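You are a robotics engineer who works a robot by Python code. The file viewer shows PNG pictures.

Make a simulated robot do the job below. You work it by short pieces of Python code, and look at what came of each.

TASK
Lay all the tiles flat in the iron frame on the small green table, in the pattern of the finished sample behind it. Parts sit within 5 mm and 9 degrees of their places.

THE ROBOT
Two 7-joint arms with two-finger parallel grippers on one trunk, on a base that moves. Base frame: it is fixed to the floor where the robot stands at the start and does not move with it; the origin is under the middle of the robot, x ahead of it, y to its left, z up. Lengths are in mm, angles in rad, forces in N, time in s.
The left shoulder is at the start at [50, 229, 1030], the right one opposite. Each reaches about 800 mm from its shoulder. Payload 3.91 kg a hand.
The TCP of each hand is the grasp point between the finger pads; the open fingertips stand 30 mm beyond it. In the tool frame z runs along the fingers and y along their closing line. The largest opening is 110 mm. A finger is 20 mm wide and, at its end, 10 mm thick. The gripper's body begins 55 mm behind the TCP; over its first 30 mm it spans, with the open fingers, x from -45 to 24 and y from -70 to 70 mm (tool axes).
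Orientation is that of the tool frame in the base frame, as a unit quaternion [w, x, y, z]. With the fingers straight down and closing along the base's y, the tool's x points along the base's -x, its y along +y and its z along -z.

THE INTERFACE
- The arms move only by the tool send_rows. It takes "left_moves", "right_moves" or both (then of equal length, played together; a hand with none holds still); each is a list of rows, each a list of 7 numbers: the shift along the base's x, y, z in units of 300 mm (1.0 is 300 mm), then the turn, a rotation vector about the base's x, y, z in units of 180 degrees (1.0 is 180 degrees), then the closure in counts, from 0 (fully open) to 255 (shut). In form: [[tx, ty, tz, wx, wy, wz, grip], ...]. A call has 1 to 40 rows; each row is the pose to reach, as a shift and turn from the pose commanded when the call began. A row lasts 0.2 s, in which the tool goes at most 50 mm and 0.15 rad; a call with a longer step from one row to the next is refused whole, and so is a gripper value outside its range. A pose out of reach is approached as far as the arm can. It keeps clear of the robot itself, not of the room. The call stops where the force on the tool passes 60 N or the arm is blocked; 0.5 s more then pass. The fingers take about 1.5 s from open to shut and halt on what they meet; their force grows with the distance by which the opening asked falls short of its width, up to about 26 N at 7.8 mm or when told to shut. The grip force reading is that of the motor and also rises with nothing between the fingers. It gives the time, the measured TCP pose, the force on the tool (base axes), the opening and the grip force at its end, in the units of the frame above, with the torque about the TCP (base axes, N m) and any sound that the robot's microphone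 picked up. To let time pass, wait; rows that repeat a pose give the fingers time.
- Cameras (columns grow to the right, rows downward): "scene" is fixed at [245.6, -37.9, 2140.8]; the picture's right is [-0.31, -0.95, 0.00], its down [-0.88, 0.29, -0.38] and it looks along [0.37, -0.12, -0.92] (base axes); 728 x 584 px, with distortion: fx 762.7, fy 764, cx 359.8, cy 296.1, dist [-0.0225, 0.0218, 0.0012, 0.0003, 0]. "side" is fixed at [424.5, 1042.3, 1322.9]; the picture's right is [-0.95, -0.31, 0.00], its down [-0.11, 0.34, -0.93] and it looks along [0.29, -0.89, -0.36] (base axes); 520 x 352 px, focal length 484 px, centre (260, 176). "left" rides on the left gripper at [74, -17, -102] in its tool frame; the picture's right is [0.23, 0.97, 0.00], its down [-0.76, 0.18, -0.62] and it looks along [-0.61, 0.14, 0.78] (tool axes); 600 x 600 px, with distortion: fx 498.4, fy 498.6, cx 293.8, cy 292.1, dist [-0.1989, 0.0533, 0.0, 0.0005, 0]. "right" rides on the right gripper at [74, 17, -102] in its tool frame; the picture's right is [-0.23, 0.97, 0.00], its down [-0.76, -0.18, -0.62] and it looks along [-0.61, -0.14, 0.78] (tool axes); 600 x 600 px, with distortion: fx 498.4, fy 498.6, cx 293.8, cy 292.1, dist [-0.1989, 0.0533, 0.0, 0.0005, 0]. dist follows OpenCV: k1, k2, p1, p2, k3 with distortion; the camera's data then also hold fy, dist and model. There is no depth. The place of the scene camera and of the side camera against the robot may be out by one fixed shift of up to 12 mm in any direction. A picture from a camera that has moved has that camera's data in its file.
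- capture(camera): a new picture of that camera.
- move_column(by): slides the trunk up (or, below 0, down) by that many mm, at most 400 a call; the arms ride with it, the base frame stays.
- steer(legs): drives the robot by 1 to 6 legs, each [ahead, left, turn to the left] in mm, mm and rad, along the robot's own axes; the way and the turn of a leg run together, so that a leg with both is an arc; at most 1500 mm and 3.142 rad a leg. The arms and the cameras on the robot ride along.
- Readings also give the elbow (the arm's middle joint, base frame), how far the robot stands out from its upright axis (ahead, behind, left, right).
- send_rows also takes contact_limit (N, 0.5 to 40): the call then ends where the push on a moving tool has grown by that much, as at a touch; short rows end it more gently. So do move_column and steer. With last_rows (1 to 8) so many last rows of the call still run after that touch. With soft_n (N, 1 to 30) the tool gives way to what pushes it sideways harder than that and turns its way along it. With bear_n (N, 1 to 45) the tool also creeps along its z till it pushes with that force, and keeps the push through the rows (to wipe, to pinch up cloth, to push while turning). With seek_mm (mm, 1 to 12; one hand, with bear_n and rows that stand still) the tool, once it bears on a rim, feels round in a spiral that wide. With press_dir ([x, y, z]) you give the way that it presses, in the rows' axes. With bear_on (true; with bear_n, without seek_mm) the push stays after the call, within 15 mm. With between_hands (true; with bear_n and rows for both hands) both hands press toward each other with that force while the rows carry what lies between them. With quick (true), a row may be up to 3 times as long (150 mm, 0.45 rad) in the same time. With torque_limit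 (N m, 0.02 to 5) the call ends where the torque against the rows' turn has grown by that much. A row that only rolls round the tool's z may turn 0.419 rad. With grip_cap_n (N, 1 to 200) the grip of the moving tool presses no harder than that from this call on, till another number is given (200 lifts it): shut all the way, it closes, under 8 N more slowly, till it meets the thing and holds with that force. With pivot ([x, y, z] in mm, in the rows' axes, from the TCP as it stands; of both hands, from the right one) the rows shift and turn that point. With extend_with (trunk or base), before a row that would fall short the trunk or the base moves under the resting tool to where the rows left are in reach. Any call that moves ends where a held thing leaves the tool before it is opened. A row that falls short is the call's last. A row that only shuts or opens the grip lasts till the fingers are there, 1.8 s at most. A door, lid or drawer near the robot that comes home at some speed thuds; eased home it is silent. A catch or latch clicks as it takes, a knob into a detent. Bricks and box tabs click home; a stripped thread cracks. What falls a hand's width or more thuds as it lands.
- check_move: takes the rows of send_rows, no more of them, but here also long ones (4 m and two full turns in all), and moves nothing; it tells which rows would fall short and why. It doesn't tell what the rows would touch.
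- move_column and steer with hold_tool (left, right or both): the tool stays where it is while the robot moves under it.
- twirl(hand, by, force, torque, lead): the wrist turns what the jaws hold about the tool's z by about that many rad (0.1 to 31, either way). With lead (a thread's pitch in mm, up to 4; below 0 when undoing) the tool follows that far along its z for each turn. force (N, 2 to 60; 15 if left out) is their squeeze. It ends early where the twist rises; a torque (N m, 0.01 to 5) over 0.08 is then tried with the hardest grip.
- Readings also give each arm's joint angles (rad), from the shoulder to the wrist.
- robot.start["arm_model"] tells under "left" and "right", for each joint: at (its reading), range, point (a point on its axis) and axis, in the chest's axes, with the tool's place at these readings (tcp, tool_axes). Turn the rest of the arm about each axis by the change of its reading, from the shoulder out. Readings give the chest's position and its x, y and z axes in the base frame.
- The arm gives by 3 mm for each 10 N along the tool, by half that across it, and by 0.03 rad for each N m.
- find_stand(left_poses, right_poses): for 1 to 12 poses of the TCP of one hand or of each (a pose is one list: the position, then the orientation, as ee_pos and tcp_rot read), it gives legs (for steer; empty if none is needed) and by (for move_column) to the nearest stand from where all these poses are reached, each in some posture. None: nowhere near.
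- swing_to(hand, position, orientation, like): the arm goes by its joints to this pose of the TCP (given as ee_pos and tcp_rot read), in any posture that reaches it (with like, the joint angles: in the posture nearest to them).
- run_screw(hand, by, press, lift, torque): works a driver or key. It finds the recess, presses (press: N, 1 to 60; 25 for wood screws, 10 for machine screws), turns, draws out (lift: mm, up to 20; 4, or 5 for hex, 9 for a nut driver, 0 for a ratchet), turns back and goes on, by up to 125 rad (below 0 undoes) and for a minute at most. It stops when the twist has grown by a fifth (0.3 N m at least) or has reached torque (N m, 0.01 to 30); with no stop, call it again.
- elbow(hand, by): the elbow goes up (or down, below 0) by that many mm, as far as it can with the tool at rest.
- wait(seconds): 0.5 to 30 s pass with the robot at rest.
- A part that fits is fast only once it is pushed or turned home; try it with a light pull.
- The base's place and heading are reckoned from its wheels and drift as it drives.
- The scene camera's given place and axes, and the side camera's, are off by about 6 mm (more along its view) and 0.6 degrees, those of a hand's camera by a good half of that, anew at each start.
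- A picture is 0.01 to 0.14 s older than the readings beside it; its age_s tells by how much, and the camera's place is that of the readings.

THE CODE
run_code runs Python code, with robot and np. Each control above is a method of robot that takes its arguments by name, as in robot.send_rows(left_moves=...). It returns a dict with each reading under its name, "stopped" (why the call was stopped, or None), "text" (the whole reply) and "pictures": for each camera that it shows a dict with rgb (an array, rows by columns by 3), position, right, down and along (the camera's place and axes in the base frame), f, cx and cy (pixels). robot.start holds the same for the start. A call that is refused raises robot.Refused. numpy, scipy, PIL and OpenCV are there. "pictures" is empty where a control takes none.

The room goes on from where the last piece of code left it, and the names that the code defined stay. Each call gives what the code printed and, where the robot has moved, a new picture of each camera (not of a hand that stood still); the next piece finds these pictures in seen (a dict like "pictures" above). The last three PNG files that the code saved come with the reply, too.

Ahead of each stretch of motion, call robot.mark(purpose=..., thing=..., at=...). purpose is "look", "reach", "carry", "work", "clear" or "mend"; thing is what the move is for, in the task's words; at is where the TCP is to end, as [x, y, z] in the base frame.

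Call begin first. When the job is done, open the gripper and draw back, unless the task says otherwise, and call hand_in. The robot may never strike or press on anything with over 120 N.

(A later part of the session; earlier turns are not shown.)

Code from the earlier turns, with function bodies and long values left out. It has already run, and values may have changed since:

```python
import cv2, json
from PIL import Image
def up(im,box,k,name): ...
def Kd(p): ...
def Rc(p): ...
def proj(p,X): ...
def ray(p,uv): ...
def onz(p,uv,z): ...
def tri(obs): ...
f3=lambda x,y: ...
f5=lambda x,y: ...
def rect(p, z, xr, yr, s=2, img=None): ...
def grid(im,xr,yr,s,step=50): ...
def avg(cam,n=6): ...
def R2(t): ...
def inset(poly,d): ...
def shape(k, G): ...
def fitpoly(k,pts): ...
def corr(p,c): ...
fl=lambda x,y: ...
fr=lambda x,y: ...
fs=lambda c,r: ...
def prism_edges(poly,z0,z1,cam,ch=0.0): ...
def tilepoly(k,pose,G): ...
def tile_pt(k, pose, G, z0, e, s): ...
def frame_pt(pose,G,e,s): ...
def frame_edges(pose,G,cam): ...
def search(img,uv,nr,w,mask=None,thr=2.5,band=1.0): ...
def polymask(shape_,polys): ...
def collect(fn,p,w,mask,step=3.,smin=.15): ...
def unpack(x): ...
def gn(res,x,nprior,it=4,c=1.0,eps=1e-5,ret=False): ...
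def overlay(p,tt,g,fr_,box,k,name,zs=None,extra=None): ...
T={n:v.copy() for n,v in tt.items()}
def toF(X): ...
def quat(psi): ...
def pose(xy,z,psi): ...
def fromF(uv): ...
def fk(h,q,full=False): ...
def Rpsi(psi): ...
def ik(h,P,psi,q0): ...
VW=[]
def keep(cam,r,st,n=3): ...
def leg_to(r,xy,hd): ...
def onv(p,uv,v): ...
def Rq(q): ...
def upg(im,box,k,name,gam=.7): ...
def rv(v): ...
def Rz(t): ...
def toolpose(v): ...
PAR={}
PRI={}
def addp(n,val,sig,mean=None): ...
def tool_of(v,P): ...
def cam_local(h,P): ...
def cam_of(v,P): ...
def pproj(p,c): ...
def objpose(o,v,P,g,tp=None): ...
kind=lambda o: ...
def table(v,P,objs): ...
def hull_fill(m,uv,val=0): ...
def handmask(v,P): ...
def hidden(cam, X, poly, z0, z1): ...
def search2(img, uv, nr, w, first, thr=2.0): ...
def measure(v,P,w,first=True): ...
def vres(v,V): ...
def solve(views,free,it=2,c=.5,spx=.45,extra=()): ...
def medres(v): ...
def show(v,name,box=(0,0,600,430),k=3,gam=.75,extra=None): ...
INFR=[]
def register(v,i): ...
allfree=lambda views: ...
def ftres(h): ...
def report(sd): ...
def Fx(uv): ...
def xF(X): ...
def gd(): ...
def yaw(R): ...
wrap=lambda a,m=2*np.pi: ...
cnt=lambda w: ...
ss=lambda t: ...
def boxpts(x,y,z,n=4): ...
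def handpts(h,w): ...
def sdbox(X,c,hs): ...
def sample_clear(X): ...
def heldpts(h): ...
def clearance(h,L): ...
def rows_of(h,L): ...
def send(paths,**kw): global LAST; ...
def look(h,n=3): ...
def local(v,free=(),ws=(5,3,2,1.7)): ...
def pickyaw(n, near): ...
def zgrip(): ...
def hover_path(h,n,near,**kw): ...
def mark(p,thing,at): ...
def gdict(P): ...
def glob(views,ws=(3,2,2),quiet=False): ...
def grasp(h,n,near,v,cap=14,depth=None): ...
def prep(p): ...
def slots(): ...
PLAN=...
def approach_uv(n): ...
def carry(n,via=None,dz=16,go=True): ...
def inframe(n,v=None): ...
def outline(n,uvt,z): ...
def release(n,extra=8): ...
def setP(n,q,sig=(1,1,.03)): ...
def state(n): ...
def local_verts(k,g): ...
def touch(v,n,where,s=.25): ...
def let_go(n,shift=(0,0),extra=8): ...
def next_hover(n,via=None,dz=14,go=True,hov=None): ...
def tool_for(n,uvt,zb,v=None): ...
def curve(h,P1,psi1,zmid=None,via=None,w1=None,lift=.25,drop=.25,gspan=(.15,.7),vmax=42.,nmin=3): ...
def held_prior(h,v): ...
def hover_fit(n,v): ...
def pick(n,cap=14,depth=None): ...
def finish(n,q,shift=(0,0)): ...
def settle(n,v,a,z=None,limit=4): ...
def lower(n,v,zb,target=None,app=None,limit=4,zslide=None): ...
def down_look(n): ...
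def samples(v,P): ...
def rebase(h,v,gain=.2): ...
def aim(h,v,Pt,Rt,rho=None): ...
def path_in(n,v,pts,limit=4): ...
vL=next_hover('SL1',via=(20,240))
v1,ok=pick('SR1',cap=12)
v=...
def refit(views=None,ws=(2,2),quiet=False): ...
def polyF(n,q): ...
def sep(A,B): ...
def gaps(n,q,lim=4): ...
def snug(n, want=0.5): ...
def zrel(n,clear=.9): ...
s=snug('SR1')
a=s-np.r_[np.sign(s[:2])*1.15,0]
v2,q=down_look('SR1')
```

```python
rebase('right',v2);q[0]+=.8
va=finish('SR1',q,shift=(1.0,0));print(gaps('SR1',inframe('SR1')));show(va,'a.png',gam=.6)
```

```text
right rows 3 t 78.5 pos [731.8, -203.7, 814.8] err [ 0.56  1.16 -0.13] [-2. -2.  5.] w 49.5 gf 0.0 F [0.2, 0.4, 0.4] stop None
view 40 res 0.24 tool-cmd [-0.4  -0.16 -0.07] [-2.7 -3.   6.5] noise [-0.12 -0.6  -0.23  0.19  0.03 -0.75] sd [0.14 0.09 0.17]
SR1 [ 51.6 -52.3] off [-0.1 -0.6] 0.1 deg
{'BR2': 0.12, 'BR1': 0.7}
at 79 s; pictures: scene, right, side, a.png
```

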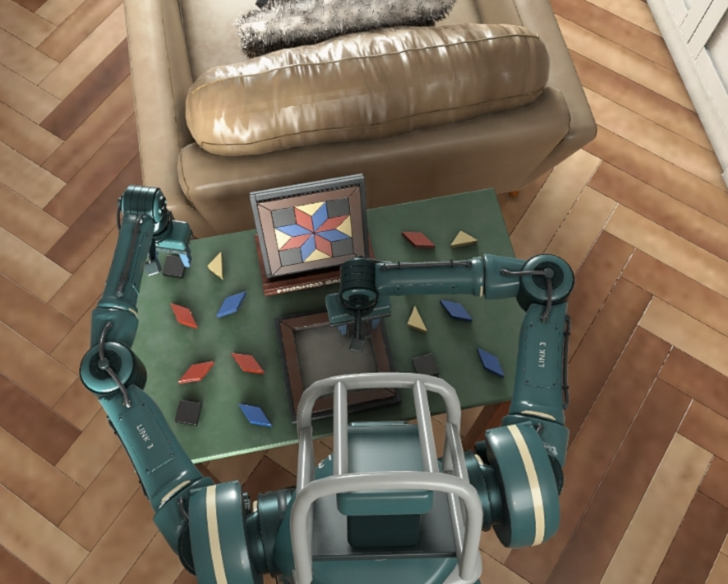

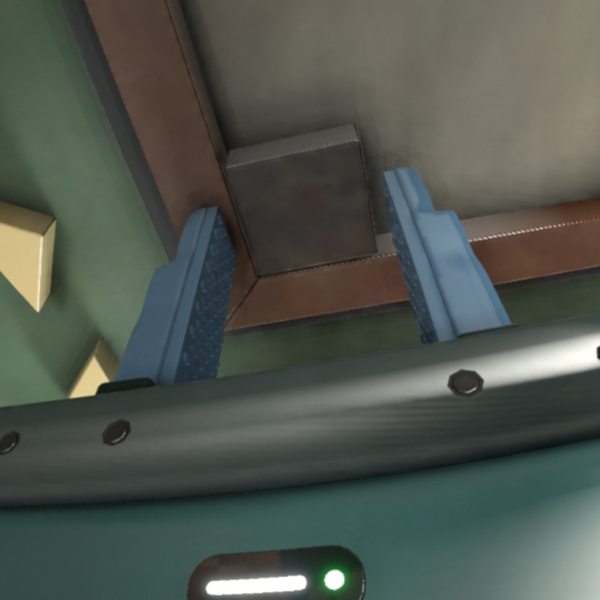

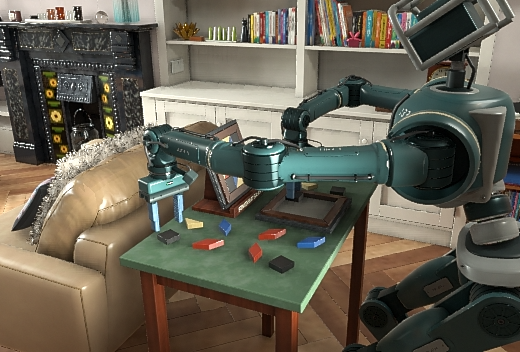

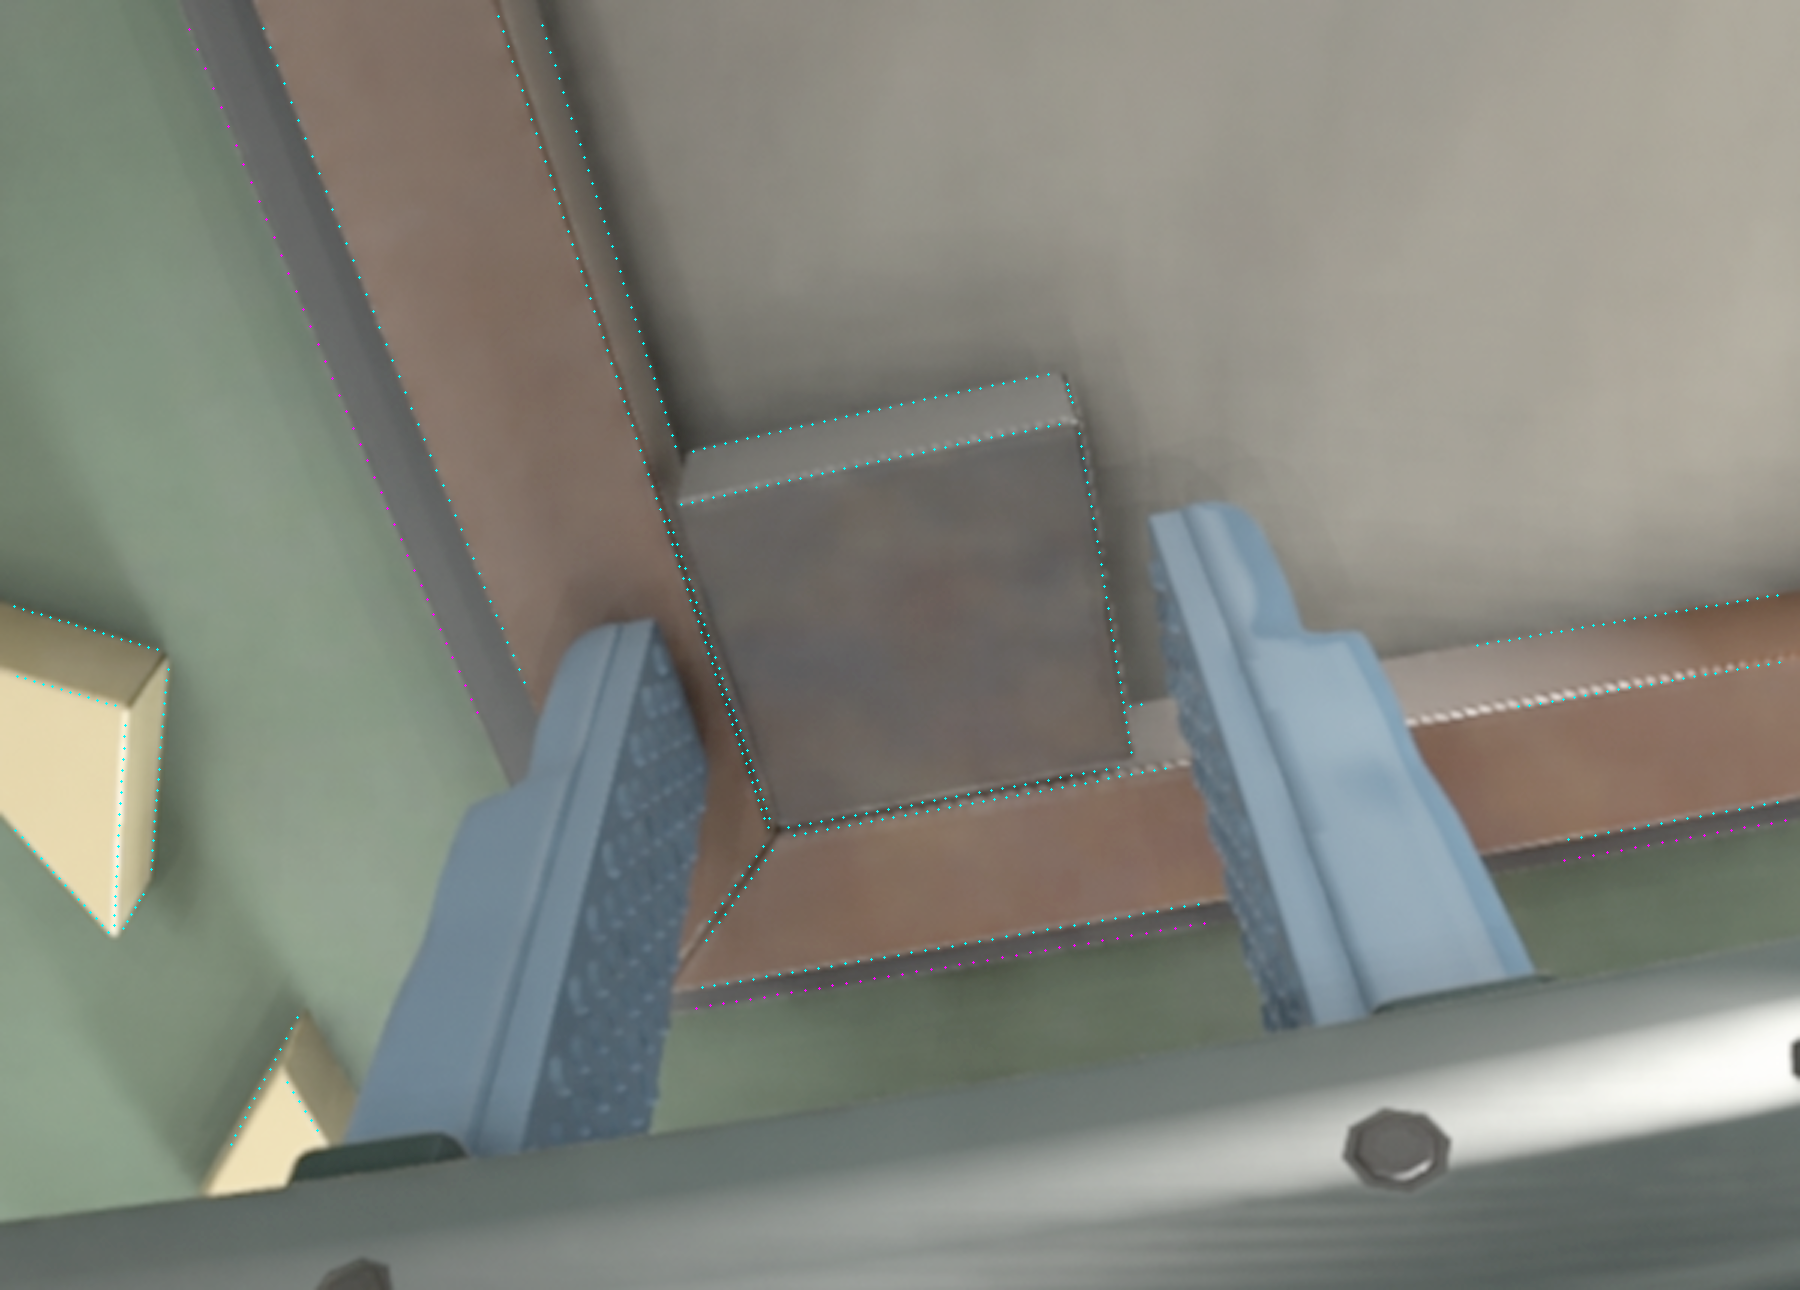

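```python
def lay_outer(n,v,want=.25):
    h=PLAN[n][0];s=snug(n,want)
    if n[0]=='S': out=np.sign(s[:2])
    else: out=np.round(s[:2]/np.abs(s[:2]).max())
    a=s-np.r_[out*1.35,0];q=inframe(n,v)
    if medres(v)>.55 or np.abs(q[:2]-a[:2]).max()>2.2: print('CHECK',q,a);return None
    zb=zrel(n);r=lower(n,v,zb,target=s,app=a);v2,q=down_look(n);print('gaps',gaps(n,q),'zb',zb)
    if r['stopped'] or abs(q[3]-zb)>1.6 or medres(v2)>.55: print('CHECK');show(v2,'c.png',gam=.6);return None
    rebase(h,v2);d=s[:2]-q[:2];d=np.where(np.abs(d)>.7,d,0);q[:2]+=d*.8
    va=finish(n,q,shift=d);print('gaps',gaps(n,inframe(n)));show(va,'b.png',gam=.6);return va
def fetch(n,via=None,cap=12):
    v1,ok=pick(n,cap=cap)
    if not ok or medres(v1)>.6: print('CHECK pick');show(v1,'c.png');return None
    v=carry(n,via=via)
    if v: hover_fit(n,v);show(v,'a.png',k=2,gam=.6)
    return v
def goto(n,via=None):
    v=next_hover(n,via=via)
    if v: rebase(PLAN[n][0],v)
    return v
goto('SR2')
v=fetch('SL1',via=(70,230))
if v: va=lay_outer('SL1',v)
```

```text
clear (99, 232) 8
right rows 8 t 80.5 pos [622.2, -303.2, 828.1] err [0.32 1.17 1.15] [ 0.  4. -5.] w 56.5 gf 0.1 F [-0.3, 0.6, 0.3] stop None
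view 41 res 0.55 tool-cmd [-0.7   0.8   0.29] [ 0.3  3.4 -2.8] noise [-0.59 -0.25 -0.47  0.08 -0.35  1.13] sd [0.08 0.1  0.1 ]
view 42 res 0.18 tool-cmd [0.13 0.09 0.42] [-2.1 -2.5 -0.5] noise [ 0.25 -0.4   0.52 -0.41 -0.17 -0.42] sd [0.11 0.09 0.15]
view 42 res 0.17 tool-cmd [0.09 0.06 0.34] [-2.2 -2.4 -0. ] noise [ 0.21 -0.43  0.45 -0.51 -0.05  0.1 ] sd [0.15 0.18 0.23]
left rows 6 t 82.6 pos [970.9, 103.9, 797.0] err [-0.27 -0.1   0.15] [-2. -1. -2.] w 40.7 gf 10.4 F [0.2, 0.2, -0.2] stop None
view 43 res 0.1 tool-cmd [-0.03 -0.08  0.34] [-2.7 -1.6 -0.7] noise [ 0.17  0.25 -0.15  0.07 -0.08 -0.01] sd [0.17 0.22 0.3 ]
held SL1 [  -0.29   -0.1   -39.06    0.07    0.18 -180.02] prior [ -0.1    0.   -39.24] res 0.19
clear (63, 74) 17
left rows 17 t 86.4 pos [741.5, -101.5, 827.6] err [ 0.22  1.31 -0.19] [ 0.  6. -6.] w 40.7 gf 9.9 F [-0.7, 0.7, 0.1] stop None
view 44 res 0.38 tool-cmd [ 0.34  0.08 -0.29] [ 0.3  7.7 -2.6] noise [-0.77 -0.75 -0.46 -0.85  1.14  1.09] sd [0.08 0.08 0.09]
held [  -0.34    0.01  -38.8     0.01    0.15 -180.07] at [ 50.6   50.83 179.82  18.99] want [50.63 50.63  0.  ]
left rows 8 t 88.2 pos [744.2, -101.1, 815.0] err [0.98 0.76 0.28] [0. 8. 2.] w 40.7 gf 10.1 F [-0.9, 0.8, 0.4] stop None
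view 45 res 0.48 tool-cmd [ 0.21 -0.06  0.63] [-0.5  7.5  4.5] noise [-0.75 -0.77  0.87 -0.55  0.52  2.05] sd [0.1  0.07 0.09]
down [ 50.54  51.77 180.35   6.17] torque [0.0, 0.01, 0.03]
gaps {'BL1': 0.49, 'BR1': 1.79} zb 6.1125632664208265
left rows 3 t 89.1 pos [744.5, -102.8, 815.4] err [-0.41 -0.74  0.55] [-2.  0. -1.] w 49.6 gf 0.1 F [-0.3, 0.2, -0.4] stop None
view 46 res 0.36 tool-cmd [-0.41 -0.41  0.43] [-2.3  1.8  2. ] noise [-0.09 -0.16 -0.44 -0.95  0.91  1.58] sd [0.1  0.07 0.08]
SL1 [52.2 51.8] off [0.4 0.1] 0.1 deg
gaps {'BL1': 0.37, 'BR1': 0.24}
at 89 s; pictures: scene, right, left, side, a.png, b.png
```

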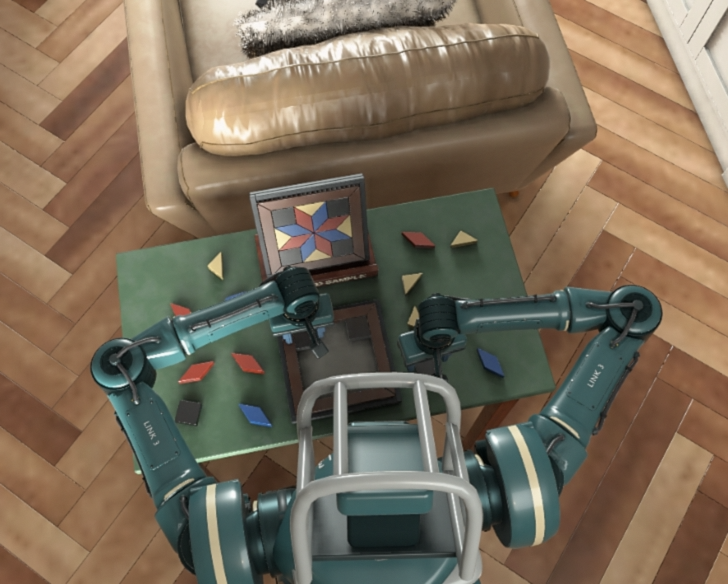

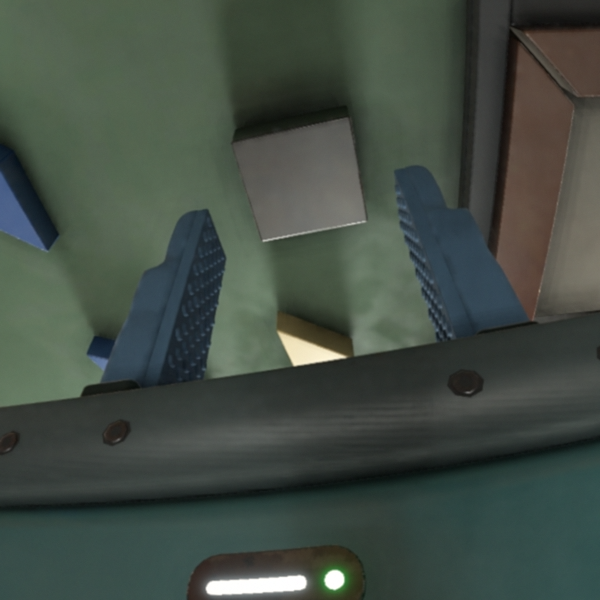

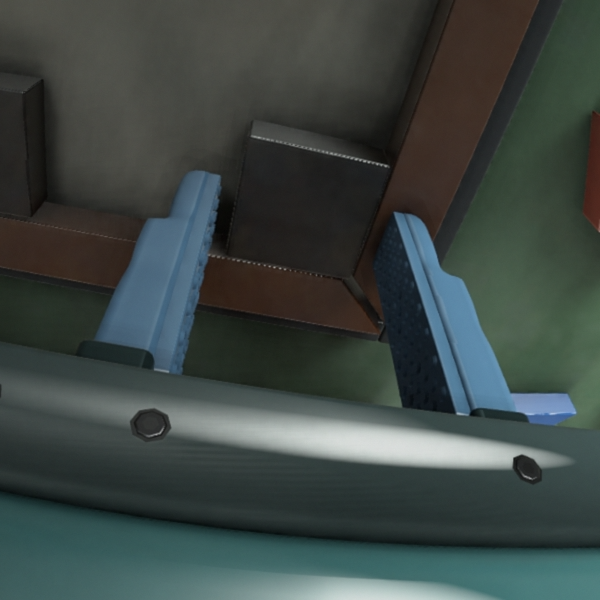

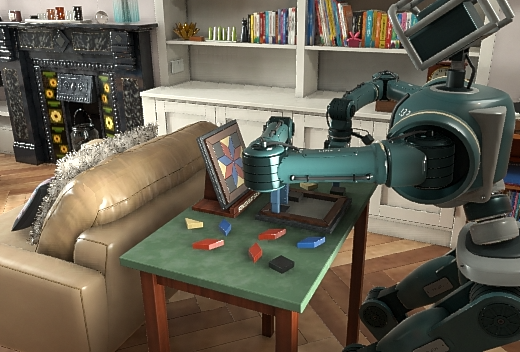

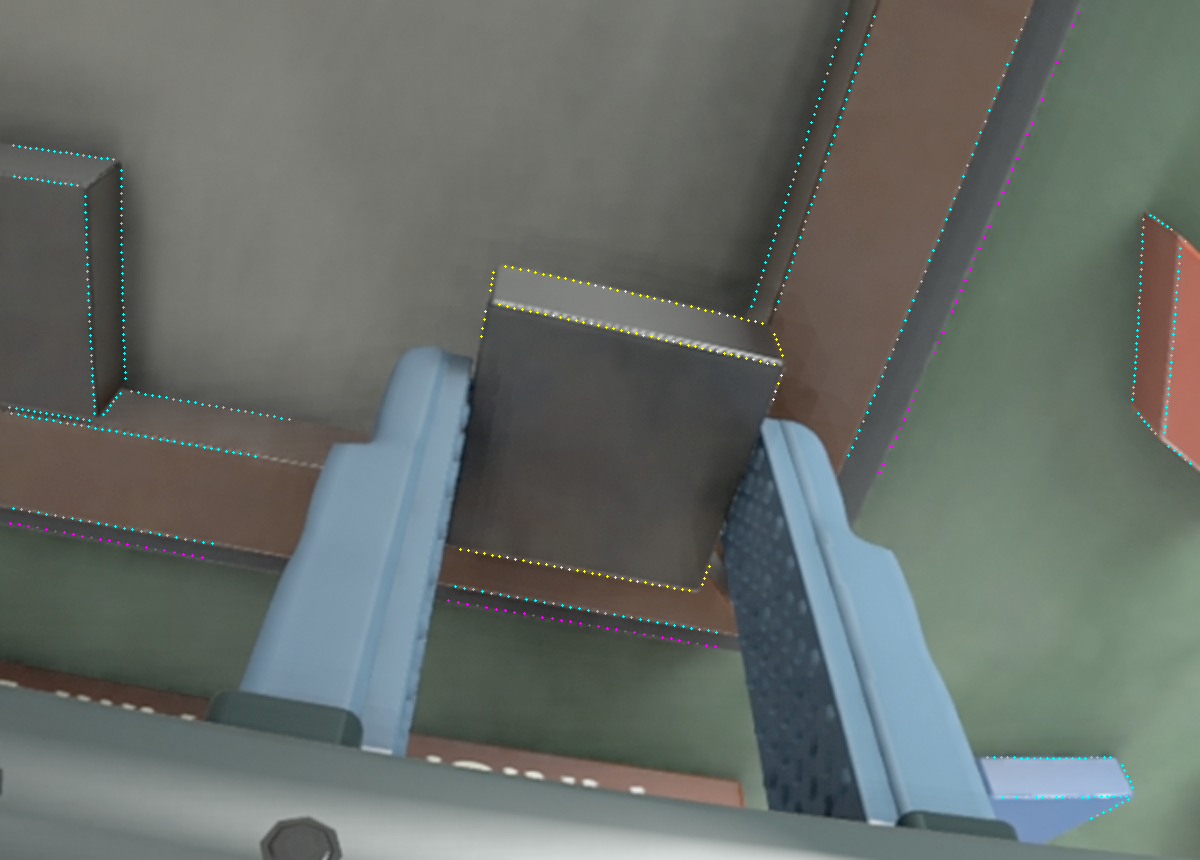

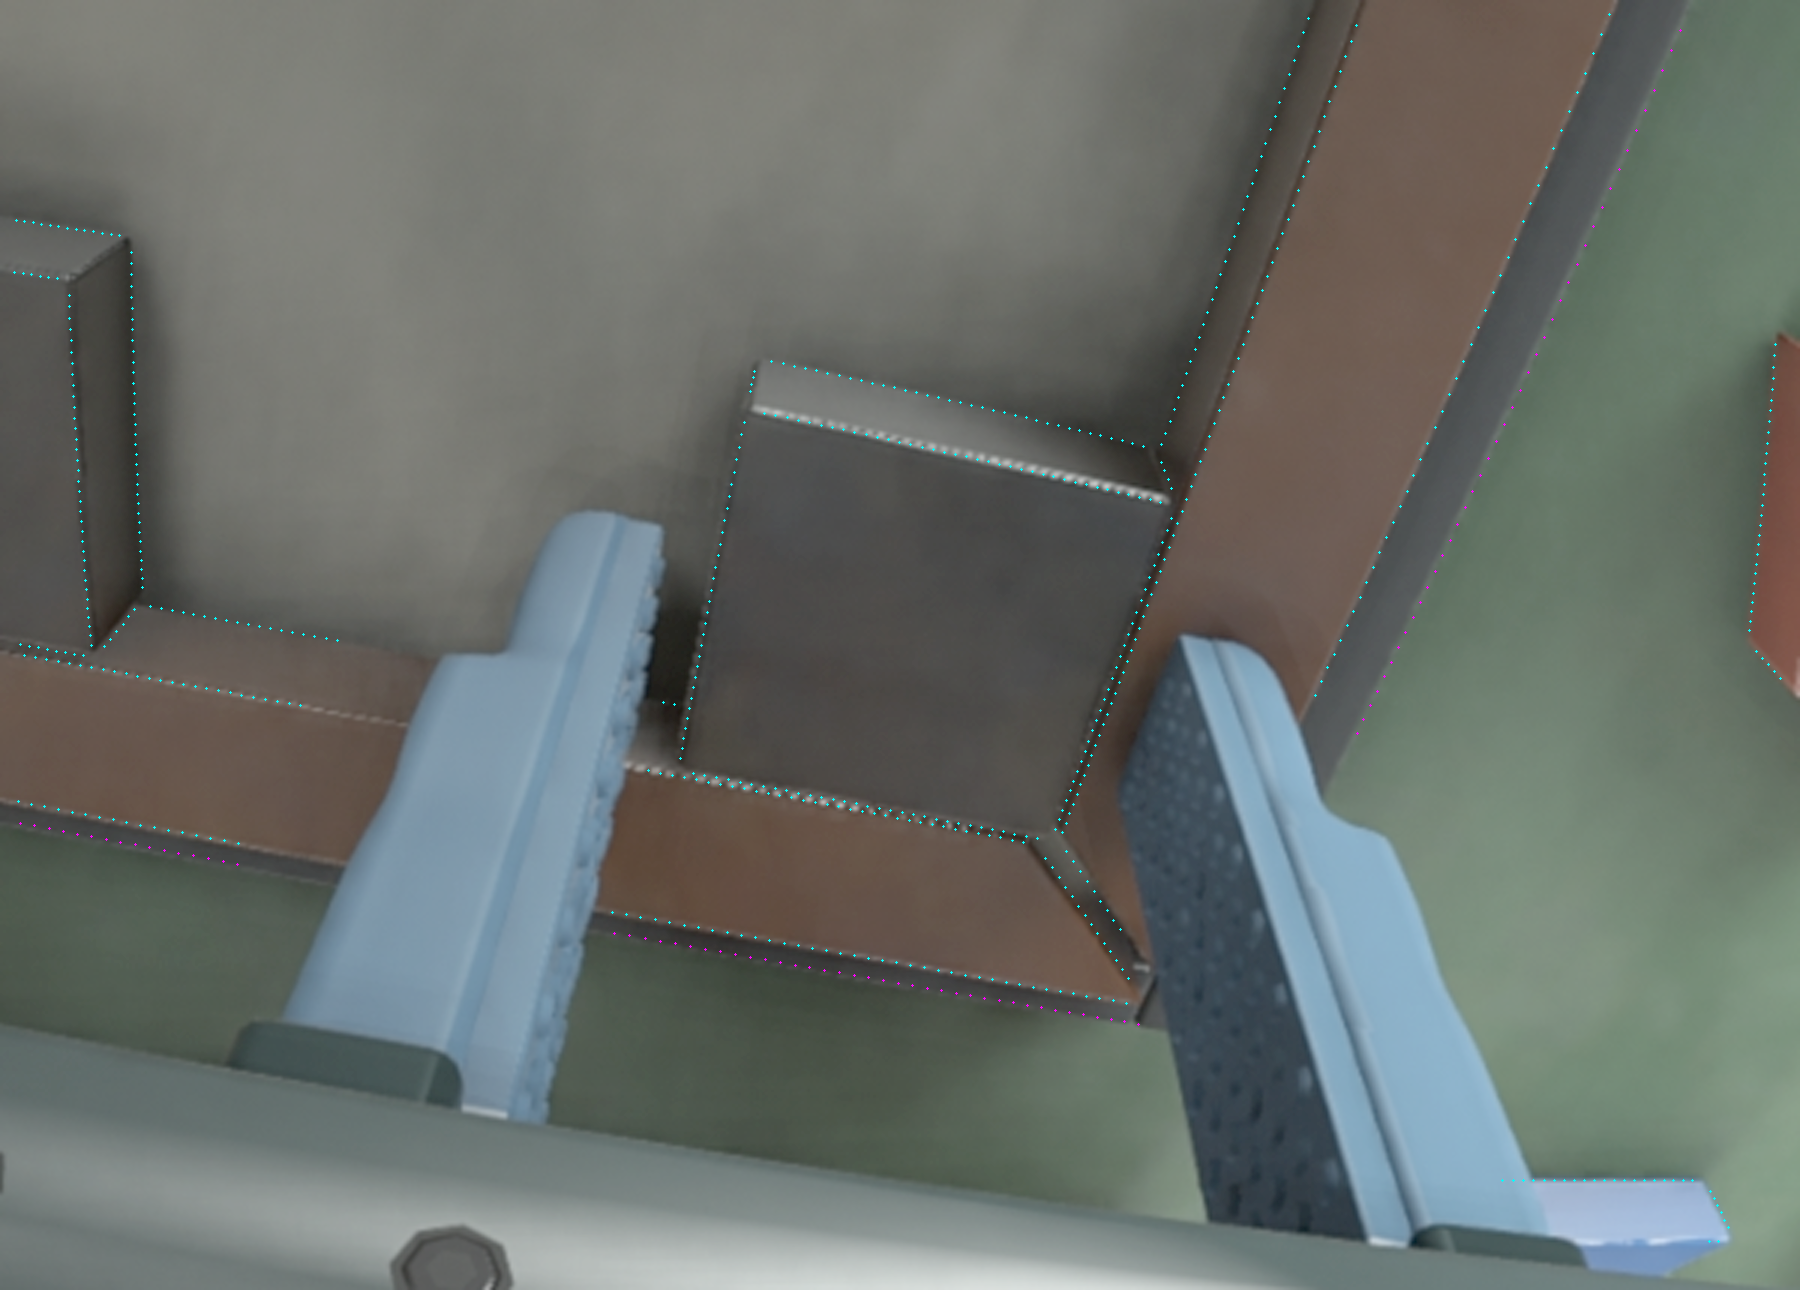

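```python
print(PAR['H_SL1']*[1,1,1,57.3,57.3,57.3])
ims=[(255*(cv2.resize(VW[i]['p']['rgb'][110:330,200:420],None,fx=3,fy=3,interpolation=cv2.INTER_CUBIC)/255.)**.55).astype(np.uint8) for i in (43,44,45)]
Image.fromarray(np.concatenate(ims,1)).save('a.png');show(VW[45],'b.png',(150,60,480,360),4,.55)
```

```text
[  -2.12   -0.    -39.48   -0.03    0.09 -180.03]
at 89 s; pictures: a.png, b.png
```

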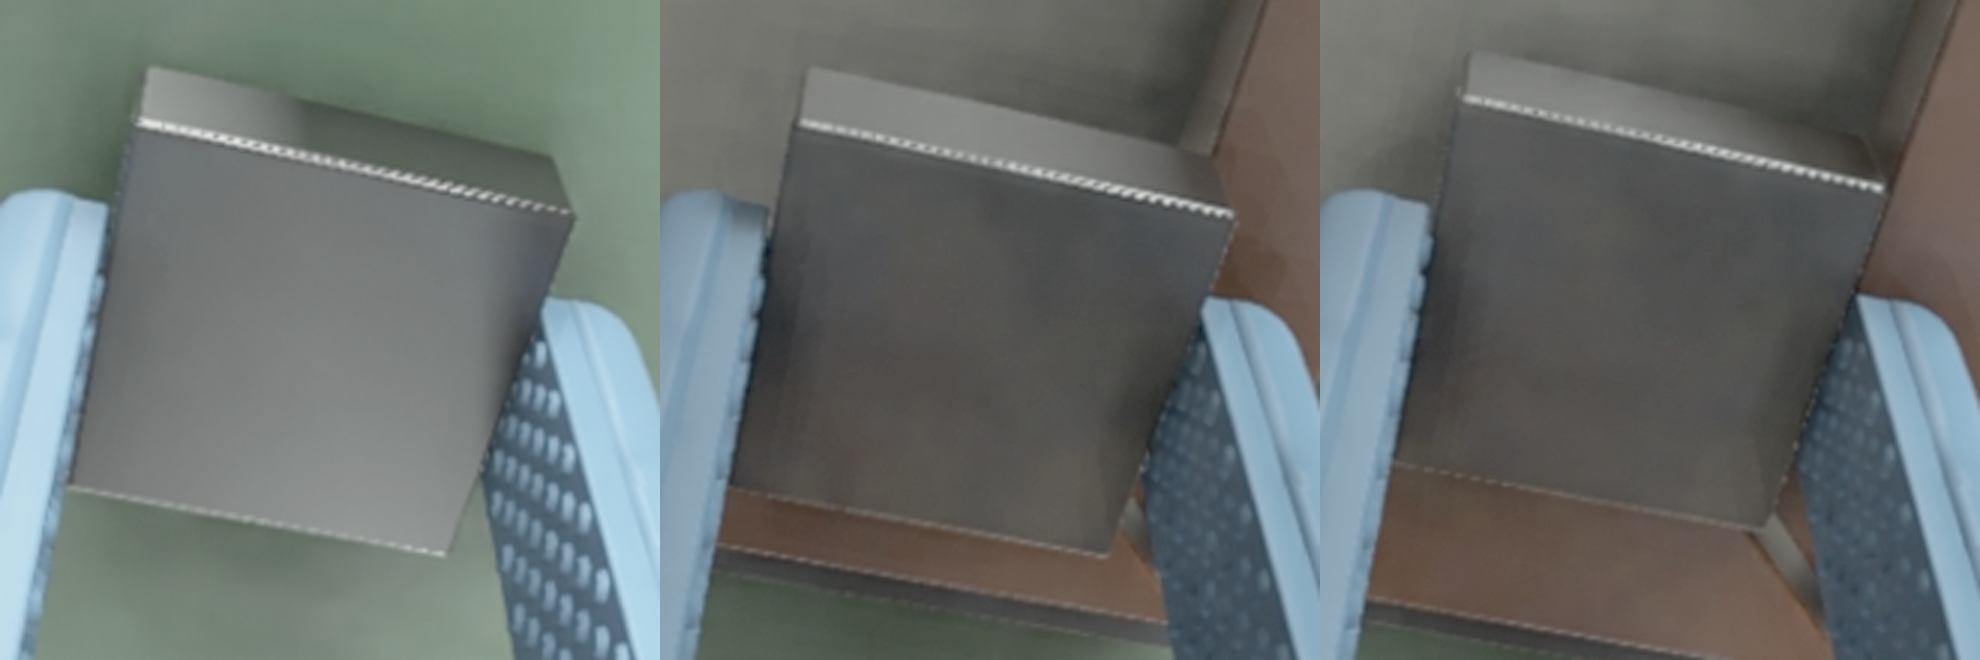

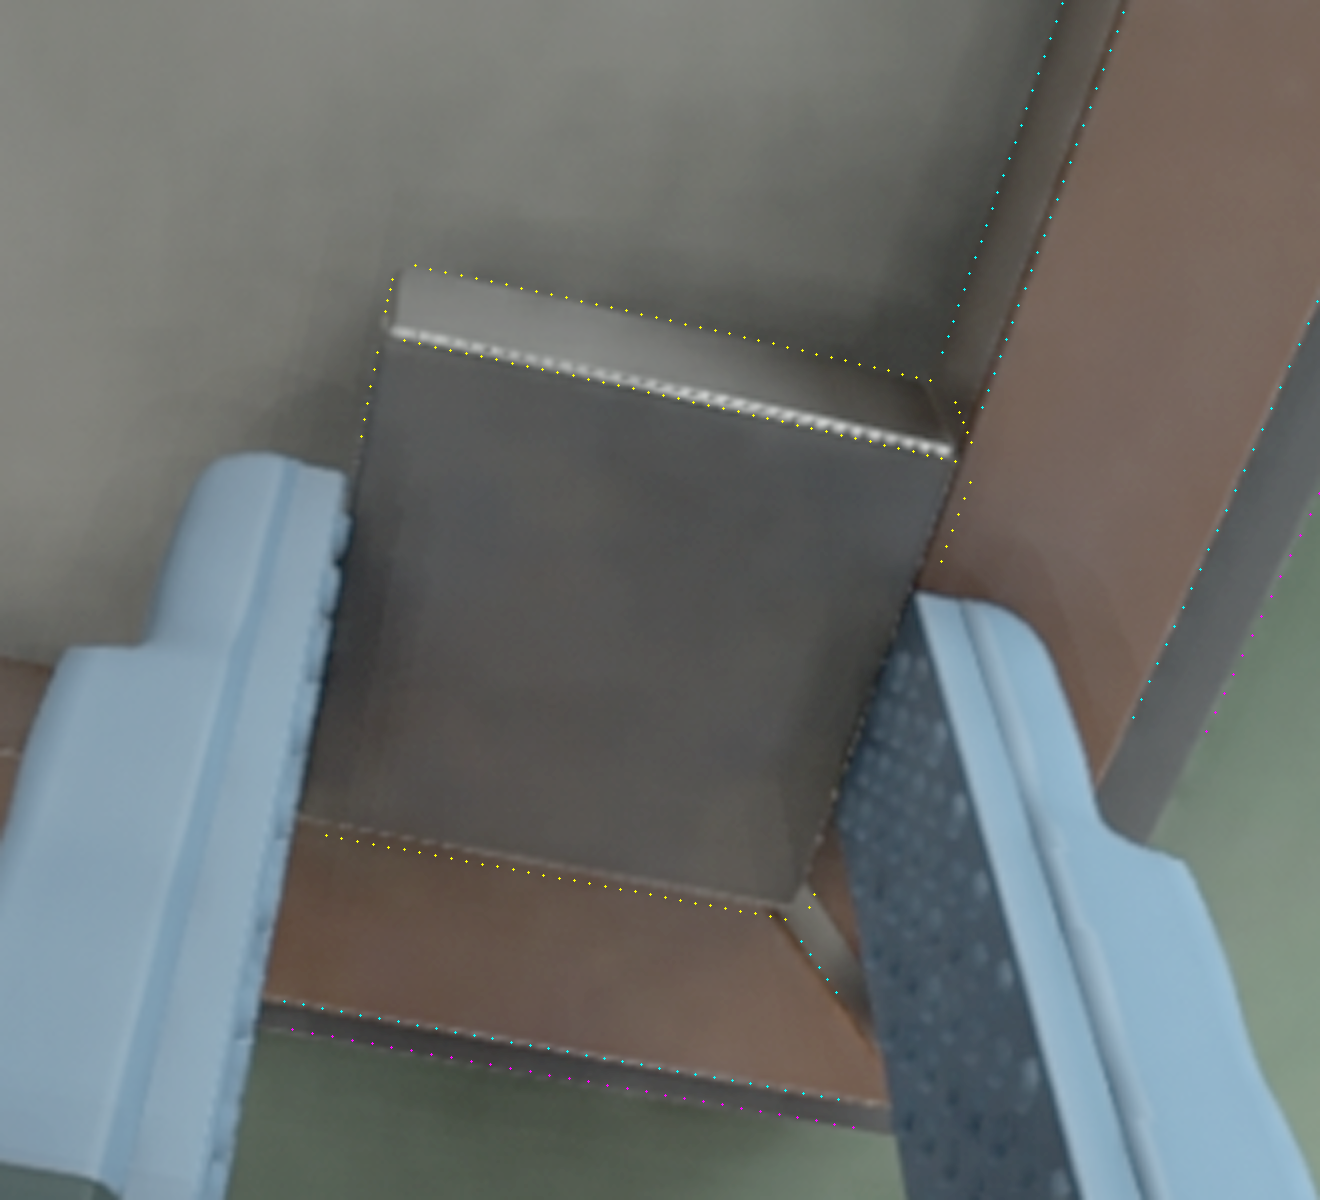

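```python
def loosefit(v,n,starts=((0,0),(0,-3),(-2,0),(0,2))):
    o='H_'+n;sv=(PAR[o].copy(),PRI[o][0].copy(),PRI[o][1].copy());best=None
    for dx,dz in starts:
        PRI[o]=(sv[1].copy(),np.array([4,.3,4,.03,.1,.02]));PAR[o]=sv[1]+[dx,0,dz,0,0,0]
        for w in(6,4,3,2,2): measure(v,PAR,w);solve([v],[o],it=1,c=max(.45,w/4))
        m=v['m'];r_=vres(v,np.concatenate(table(v,PAR,v['objs'])))[m['oi']==v['objs'].index(o)];sc=np.sum(np.exp(-(r_/.7)**2))
        print('  ',PAR[o]*[1,1,1,57.3,57.3,57.3],round(sc,1),len(r_))
        if best is None or sc>best[0]:best=(sc,PAR[o].copy())
    PRI[o]=(sv[1],sv[2]);PAR[o]=best[1];return best[1]
loosefit(VW[44],'SL1');loosefit(VW[45],'SL1');print(inframe('SL1',VW[45])*[1,1,57.3,1]);show(VW[45],'b.png',(150,60,480,360),4,.55)
```

```text
[  -0.66   -0.22  -38.26   -0.47    0.44 -180.44] 109.2 125
   [  -0.67   -0.22  -38.26   -0.48    0.44 -180.44] 109.3 125
   [  -0.66   -0.22  -38.26   -0.48    0.44 -180.44] 108.9 125
   [  -0.66   -0.22  -38.26   -0.48    0.44 -180.44] 108.9 125
   [  -0.17   -0.11  -43.36   -0.17   -1.5  -180.3 ] 105.4 127
   [  -0.16   -0.11  -43.36   -0.16   -1.5  -180.3 ] 104.5 127
   [  -0.16   -0.1   -43.37   -0.16   -1.51 -180.3 ] 103.9 127
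   [   4.57    0.04  -42.31   -0.62   -2.32 -178.93] 21.7 54
[ 52.47  51.68 180.09   2.27]
at 89 s; pictures: b.png
```

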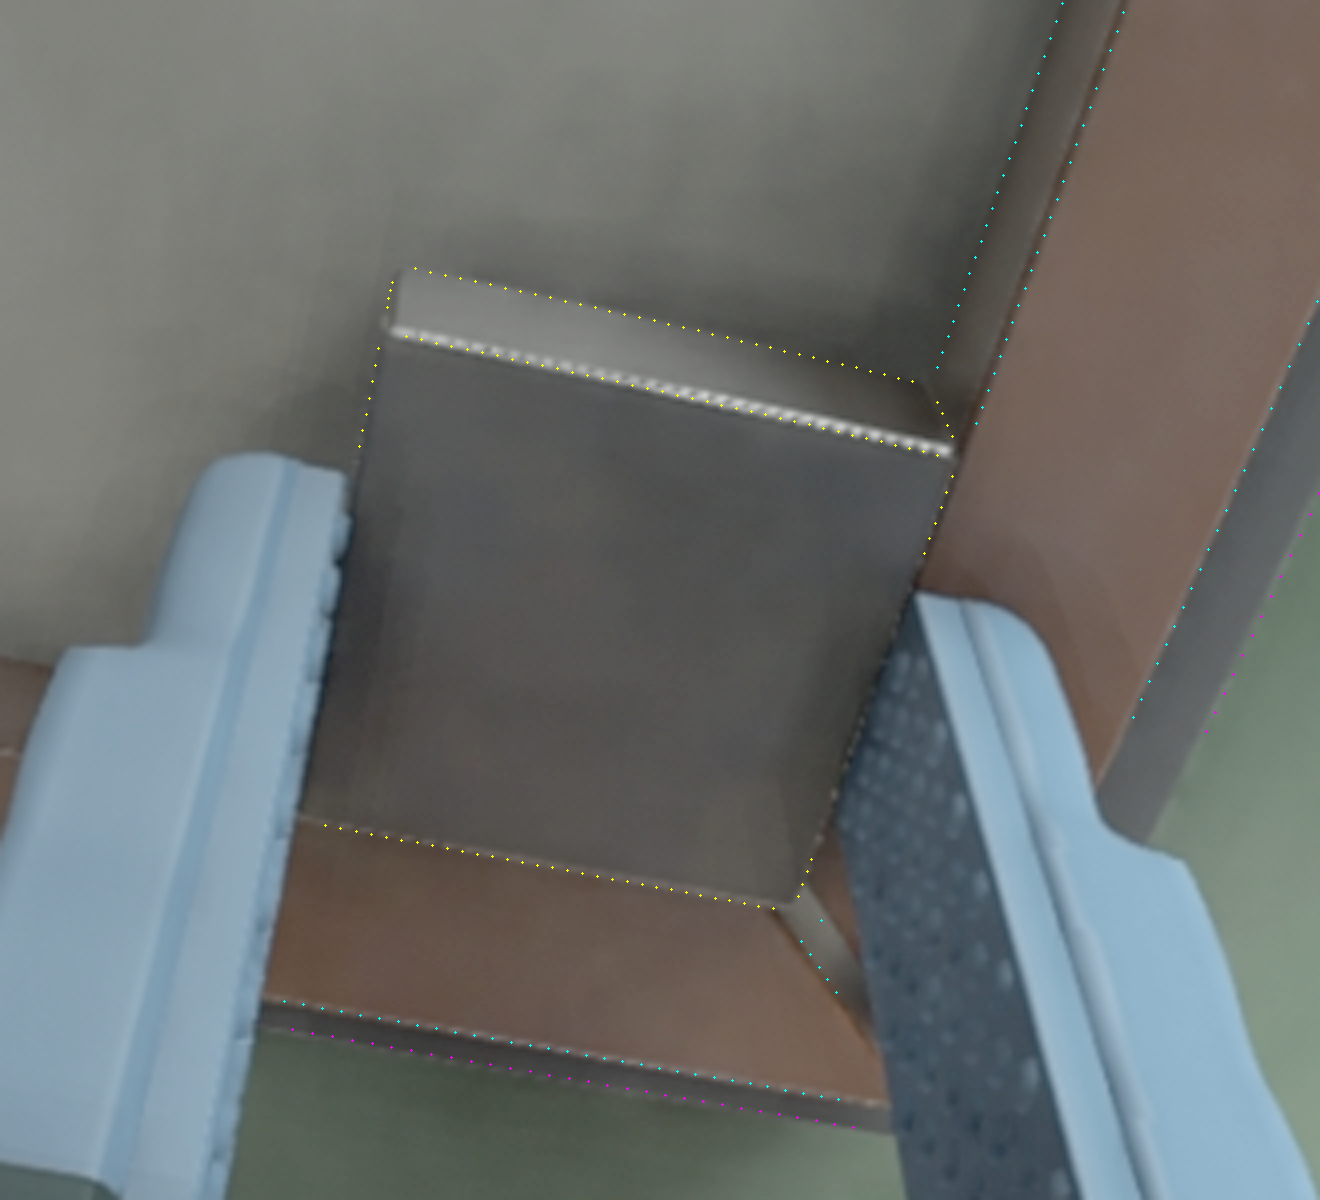

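```python
def split(v,n,val):
    o='H_%s_%d'%(n,v['id']);addp(o,val,[1,.2,1,.02,.03,.01]);v['objs'][v['objs'].index('H_'+n)]=o
split(VW[45],'SL1',PAR['H_SL1'].copy());PAR['H_SL1']=PRI['H_SL1'][0].copy()
F_before=PAR['F'].copy()
for v_ in VW[:15]:
    if 'F' in v_['objs']: v_['objs'].remove('F')
PRI['G'][0][7:]=PAR['G'][7:];PRI['G'][1][7:]=[.3,.3,.3,.3]
for n in INFR: PRI['P_'+n]=(PAR['P_'+n].copy(),np.array([1.,1.,.015]))
sd=refit(ws=(3,2,2));print(xF(F_before[:2]));print([state(n) for n in INFR])
show(VW[41],'a.png',gam=.6)
```

```text
[0.16, 0.15, 0.2, 0.2, 0.14, 0.18, 0.18, 0.19, 0.22, 0.39, 0.24, 0.36, 0.34, 0.33, 0.29, 0.45, 0.23, 0.24, 0.27, 0.25, 0.32, 0.28, 0.17, 0.22, 0.2, 0.18, 0.57, 0.28, 0.18, 0.17, 0.2, 0.3, 0.27, 0.32, 0.17, 0.15, 0.17, 0.19, 0.23, 0.22, 0.28, 0.44, 0.15, 0.18, 0.3, 0.26, 0.27]
{'sq': 41.15, 'rh': 28.94, 'tr': 28.73, 'bl': 185.22, 'bw': 20.82, 't': 14.03, 'zt': 757.92, 'fo': 208.45, 'fi': 187.89, 'fh': 17.46, 'ff': 11.88} [0.02 0.03 0.03 0.14 0.02 0.02 0.16 0.14 0.13 0.15 0.12]
F [ 685.07 -147.41   -6.43] [0.14 0.11 0.  ]
st0 [-2.4   0.21  0.06] [0.48 0.75 0.  ]
st1 [-0.07 -0.42  0.04] [0.43 0.56 0.  ]
scene [ -1.03  -2.38 -13.55   0.31   0.49  -0.44] [3.67 3.77 0.82 0.14 0.14 0.04]
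side [ 0.98 -7.6  -1.48  0.06  0.    0.48] [2.88 2.35 3.34 0.09 0.13 0.07]
left [-2.82 -2.1   3.56 -0.07  0.06  0.12] [0.12 0.17 0.16 0.04 0.04 0.03]
right [-2.4   1.76 -3.03  0.34 -0.1  -0.18] [0.14 0.18 0.19 0.04 0.04 0.03]
[array([ 1.1,  1. ,  1.2,  4.3, -0.2,  0.3, -1.4,  1.5]), array([-0.4,  0.5,  0.3,  1.7, -1. ,  0. , -0.8,  0.3])]
[-0.05 -0.11]
['BR2 [  0.7 -83.4] off [ 0.7 -0.2] 0.1 deg', 'BL1 [-0.9 82.9] off [-0.9 -0.3] 0.2 deg', 'BR1 [83.3 -0.9] off [ 0.1 -0.9] -0.1 deg', 'BL2 [-83.3  -0.2] off [-0.1 -0.2] 0.1 deg', 'SR1 [ 51.3 -52.1] off [-0.4 -0.4] 0.1 deg', 'SL1 [52.  51.8] off [0.3 0.2] 0.1 deg']
at 89 s; pictures: a.png
```

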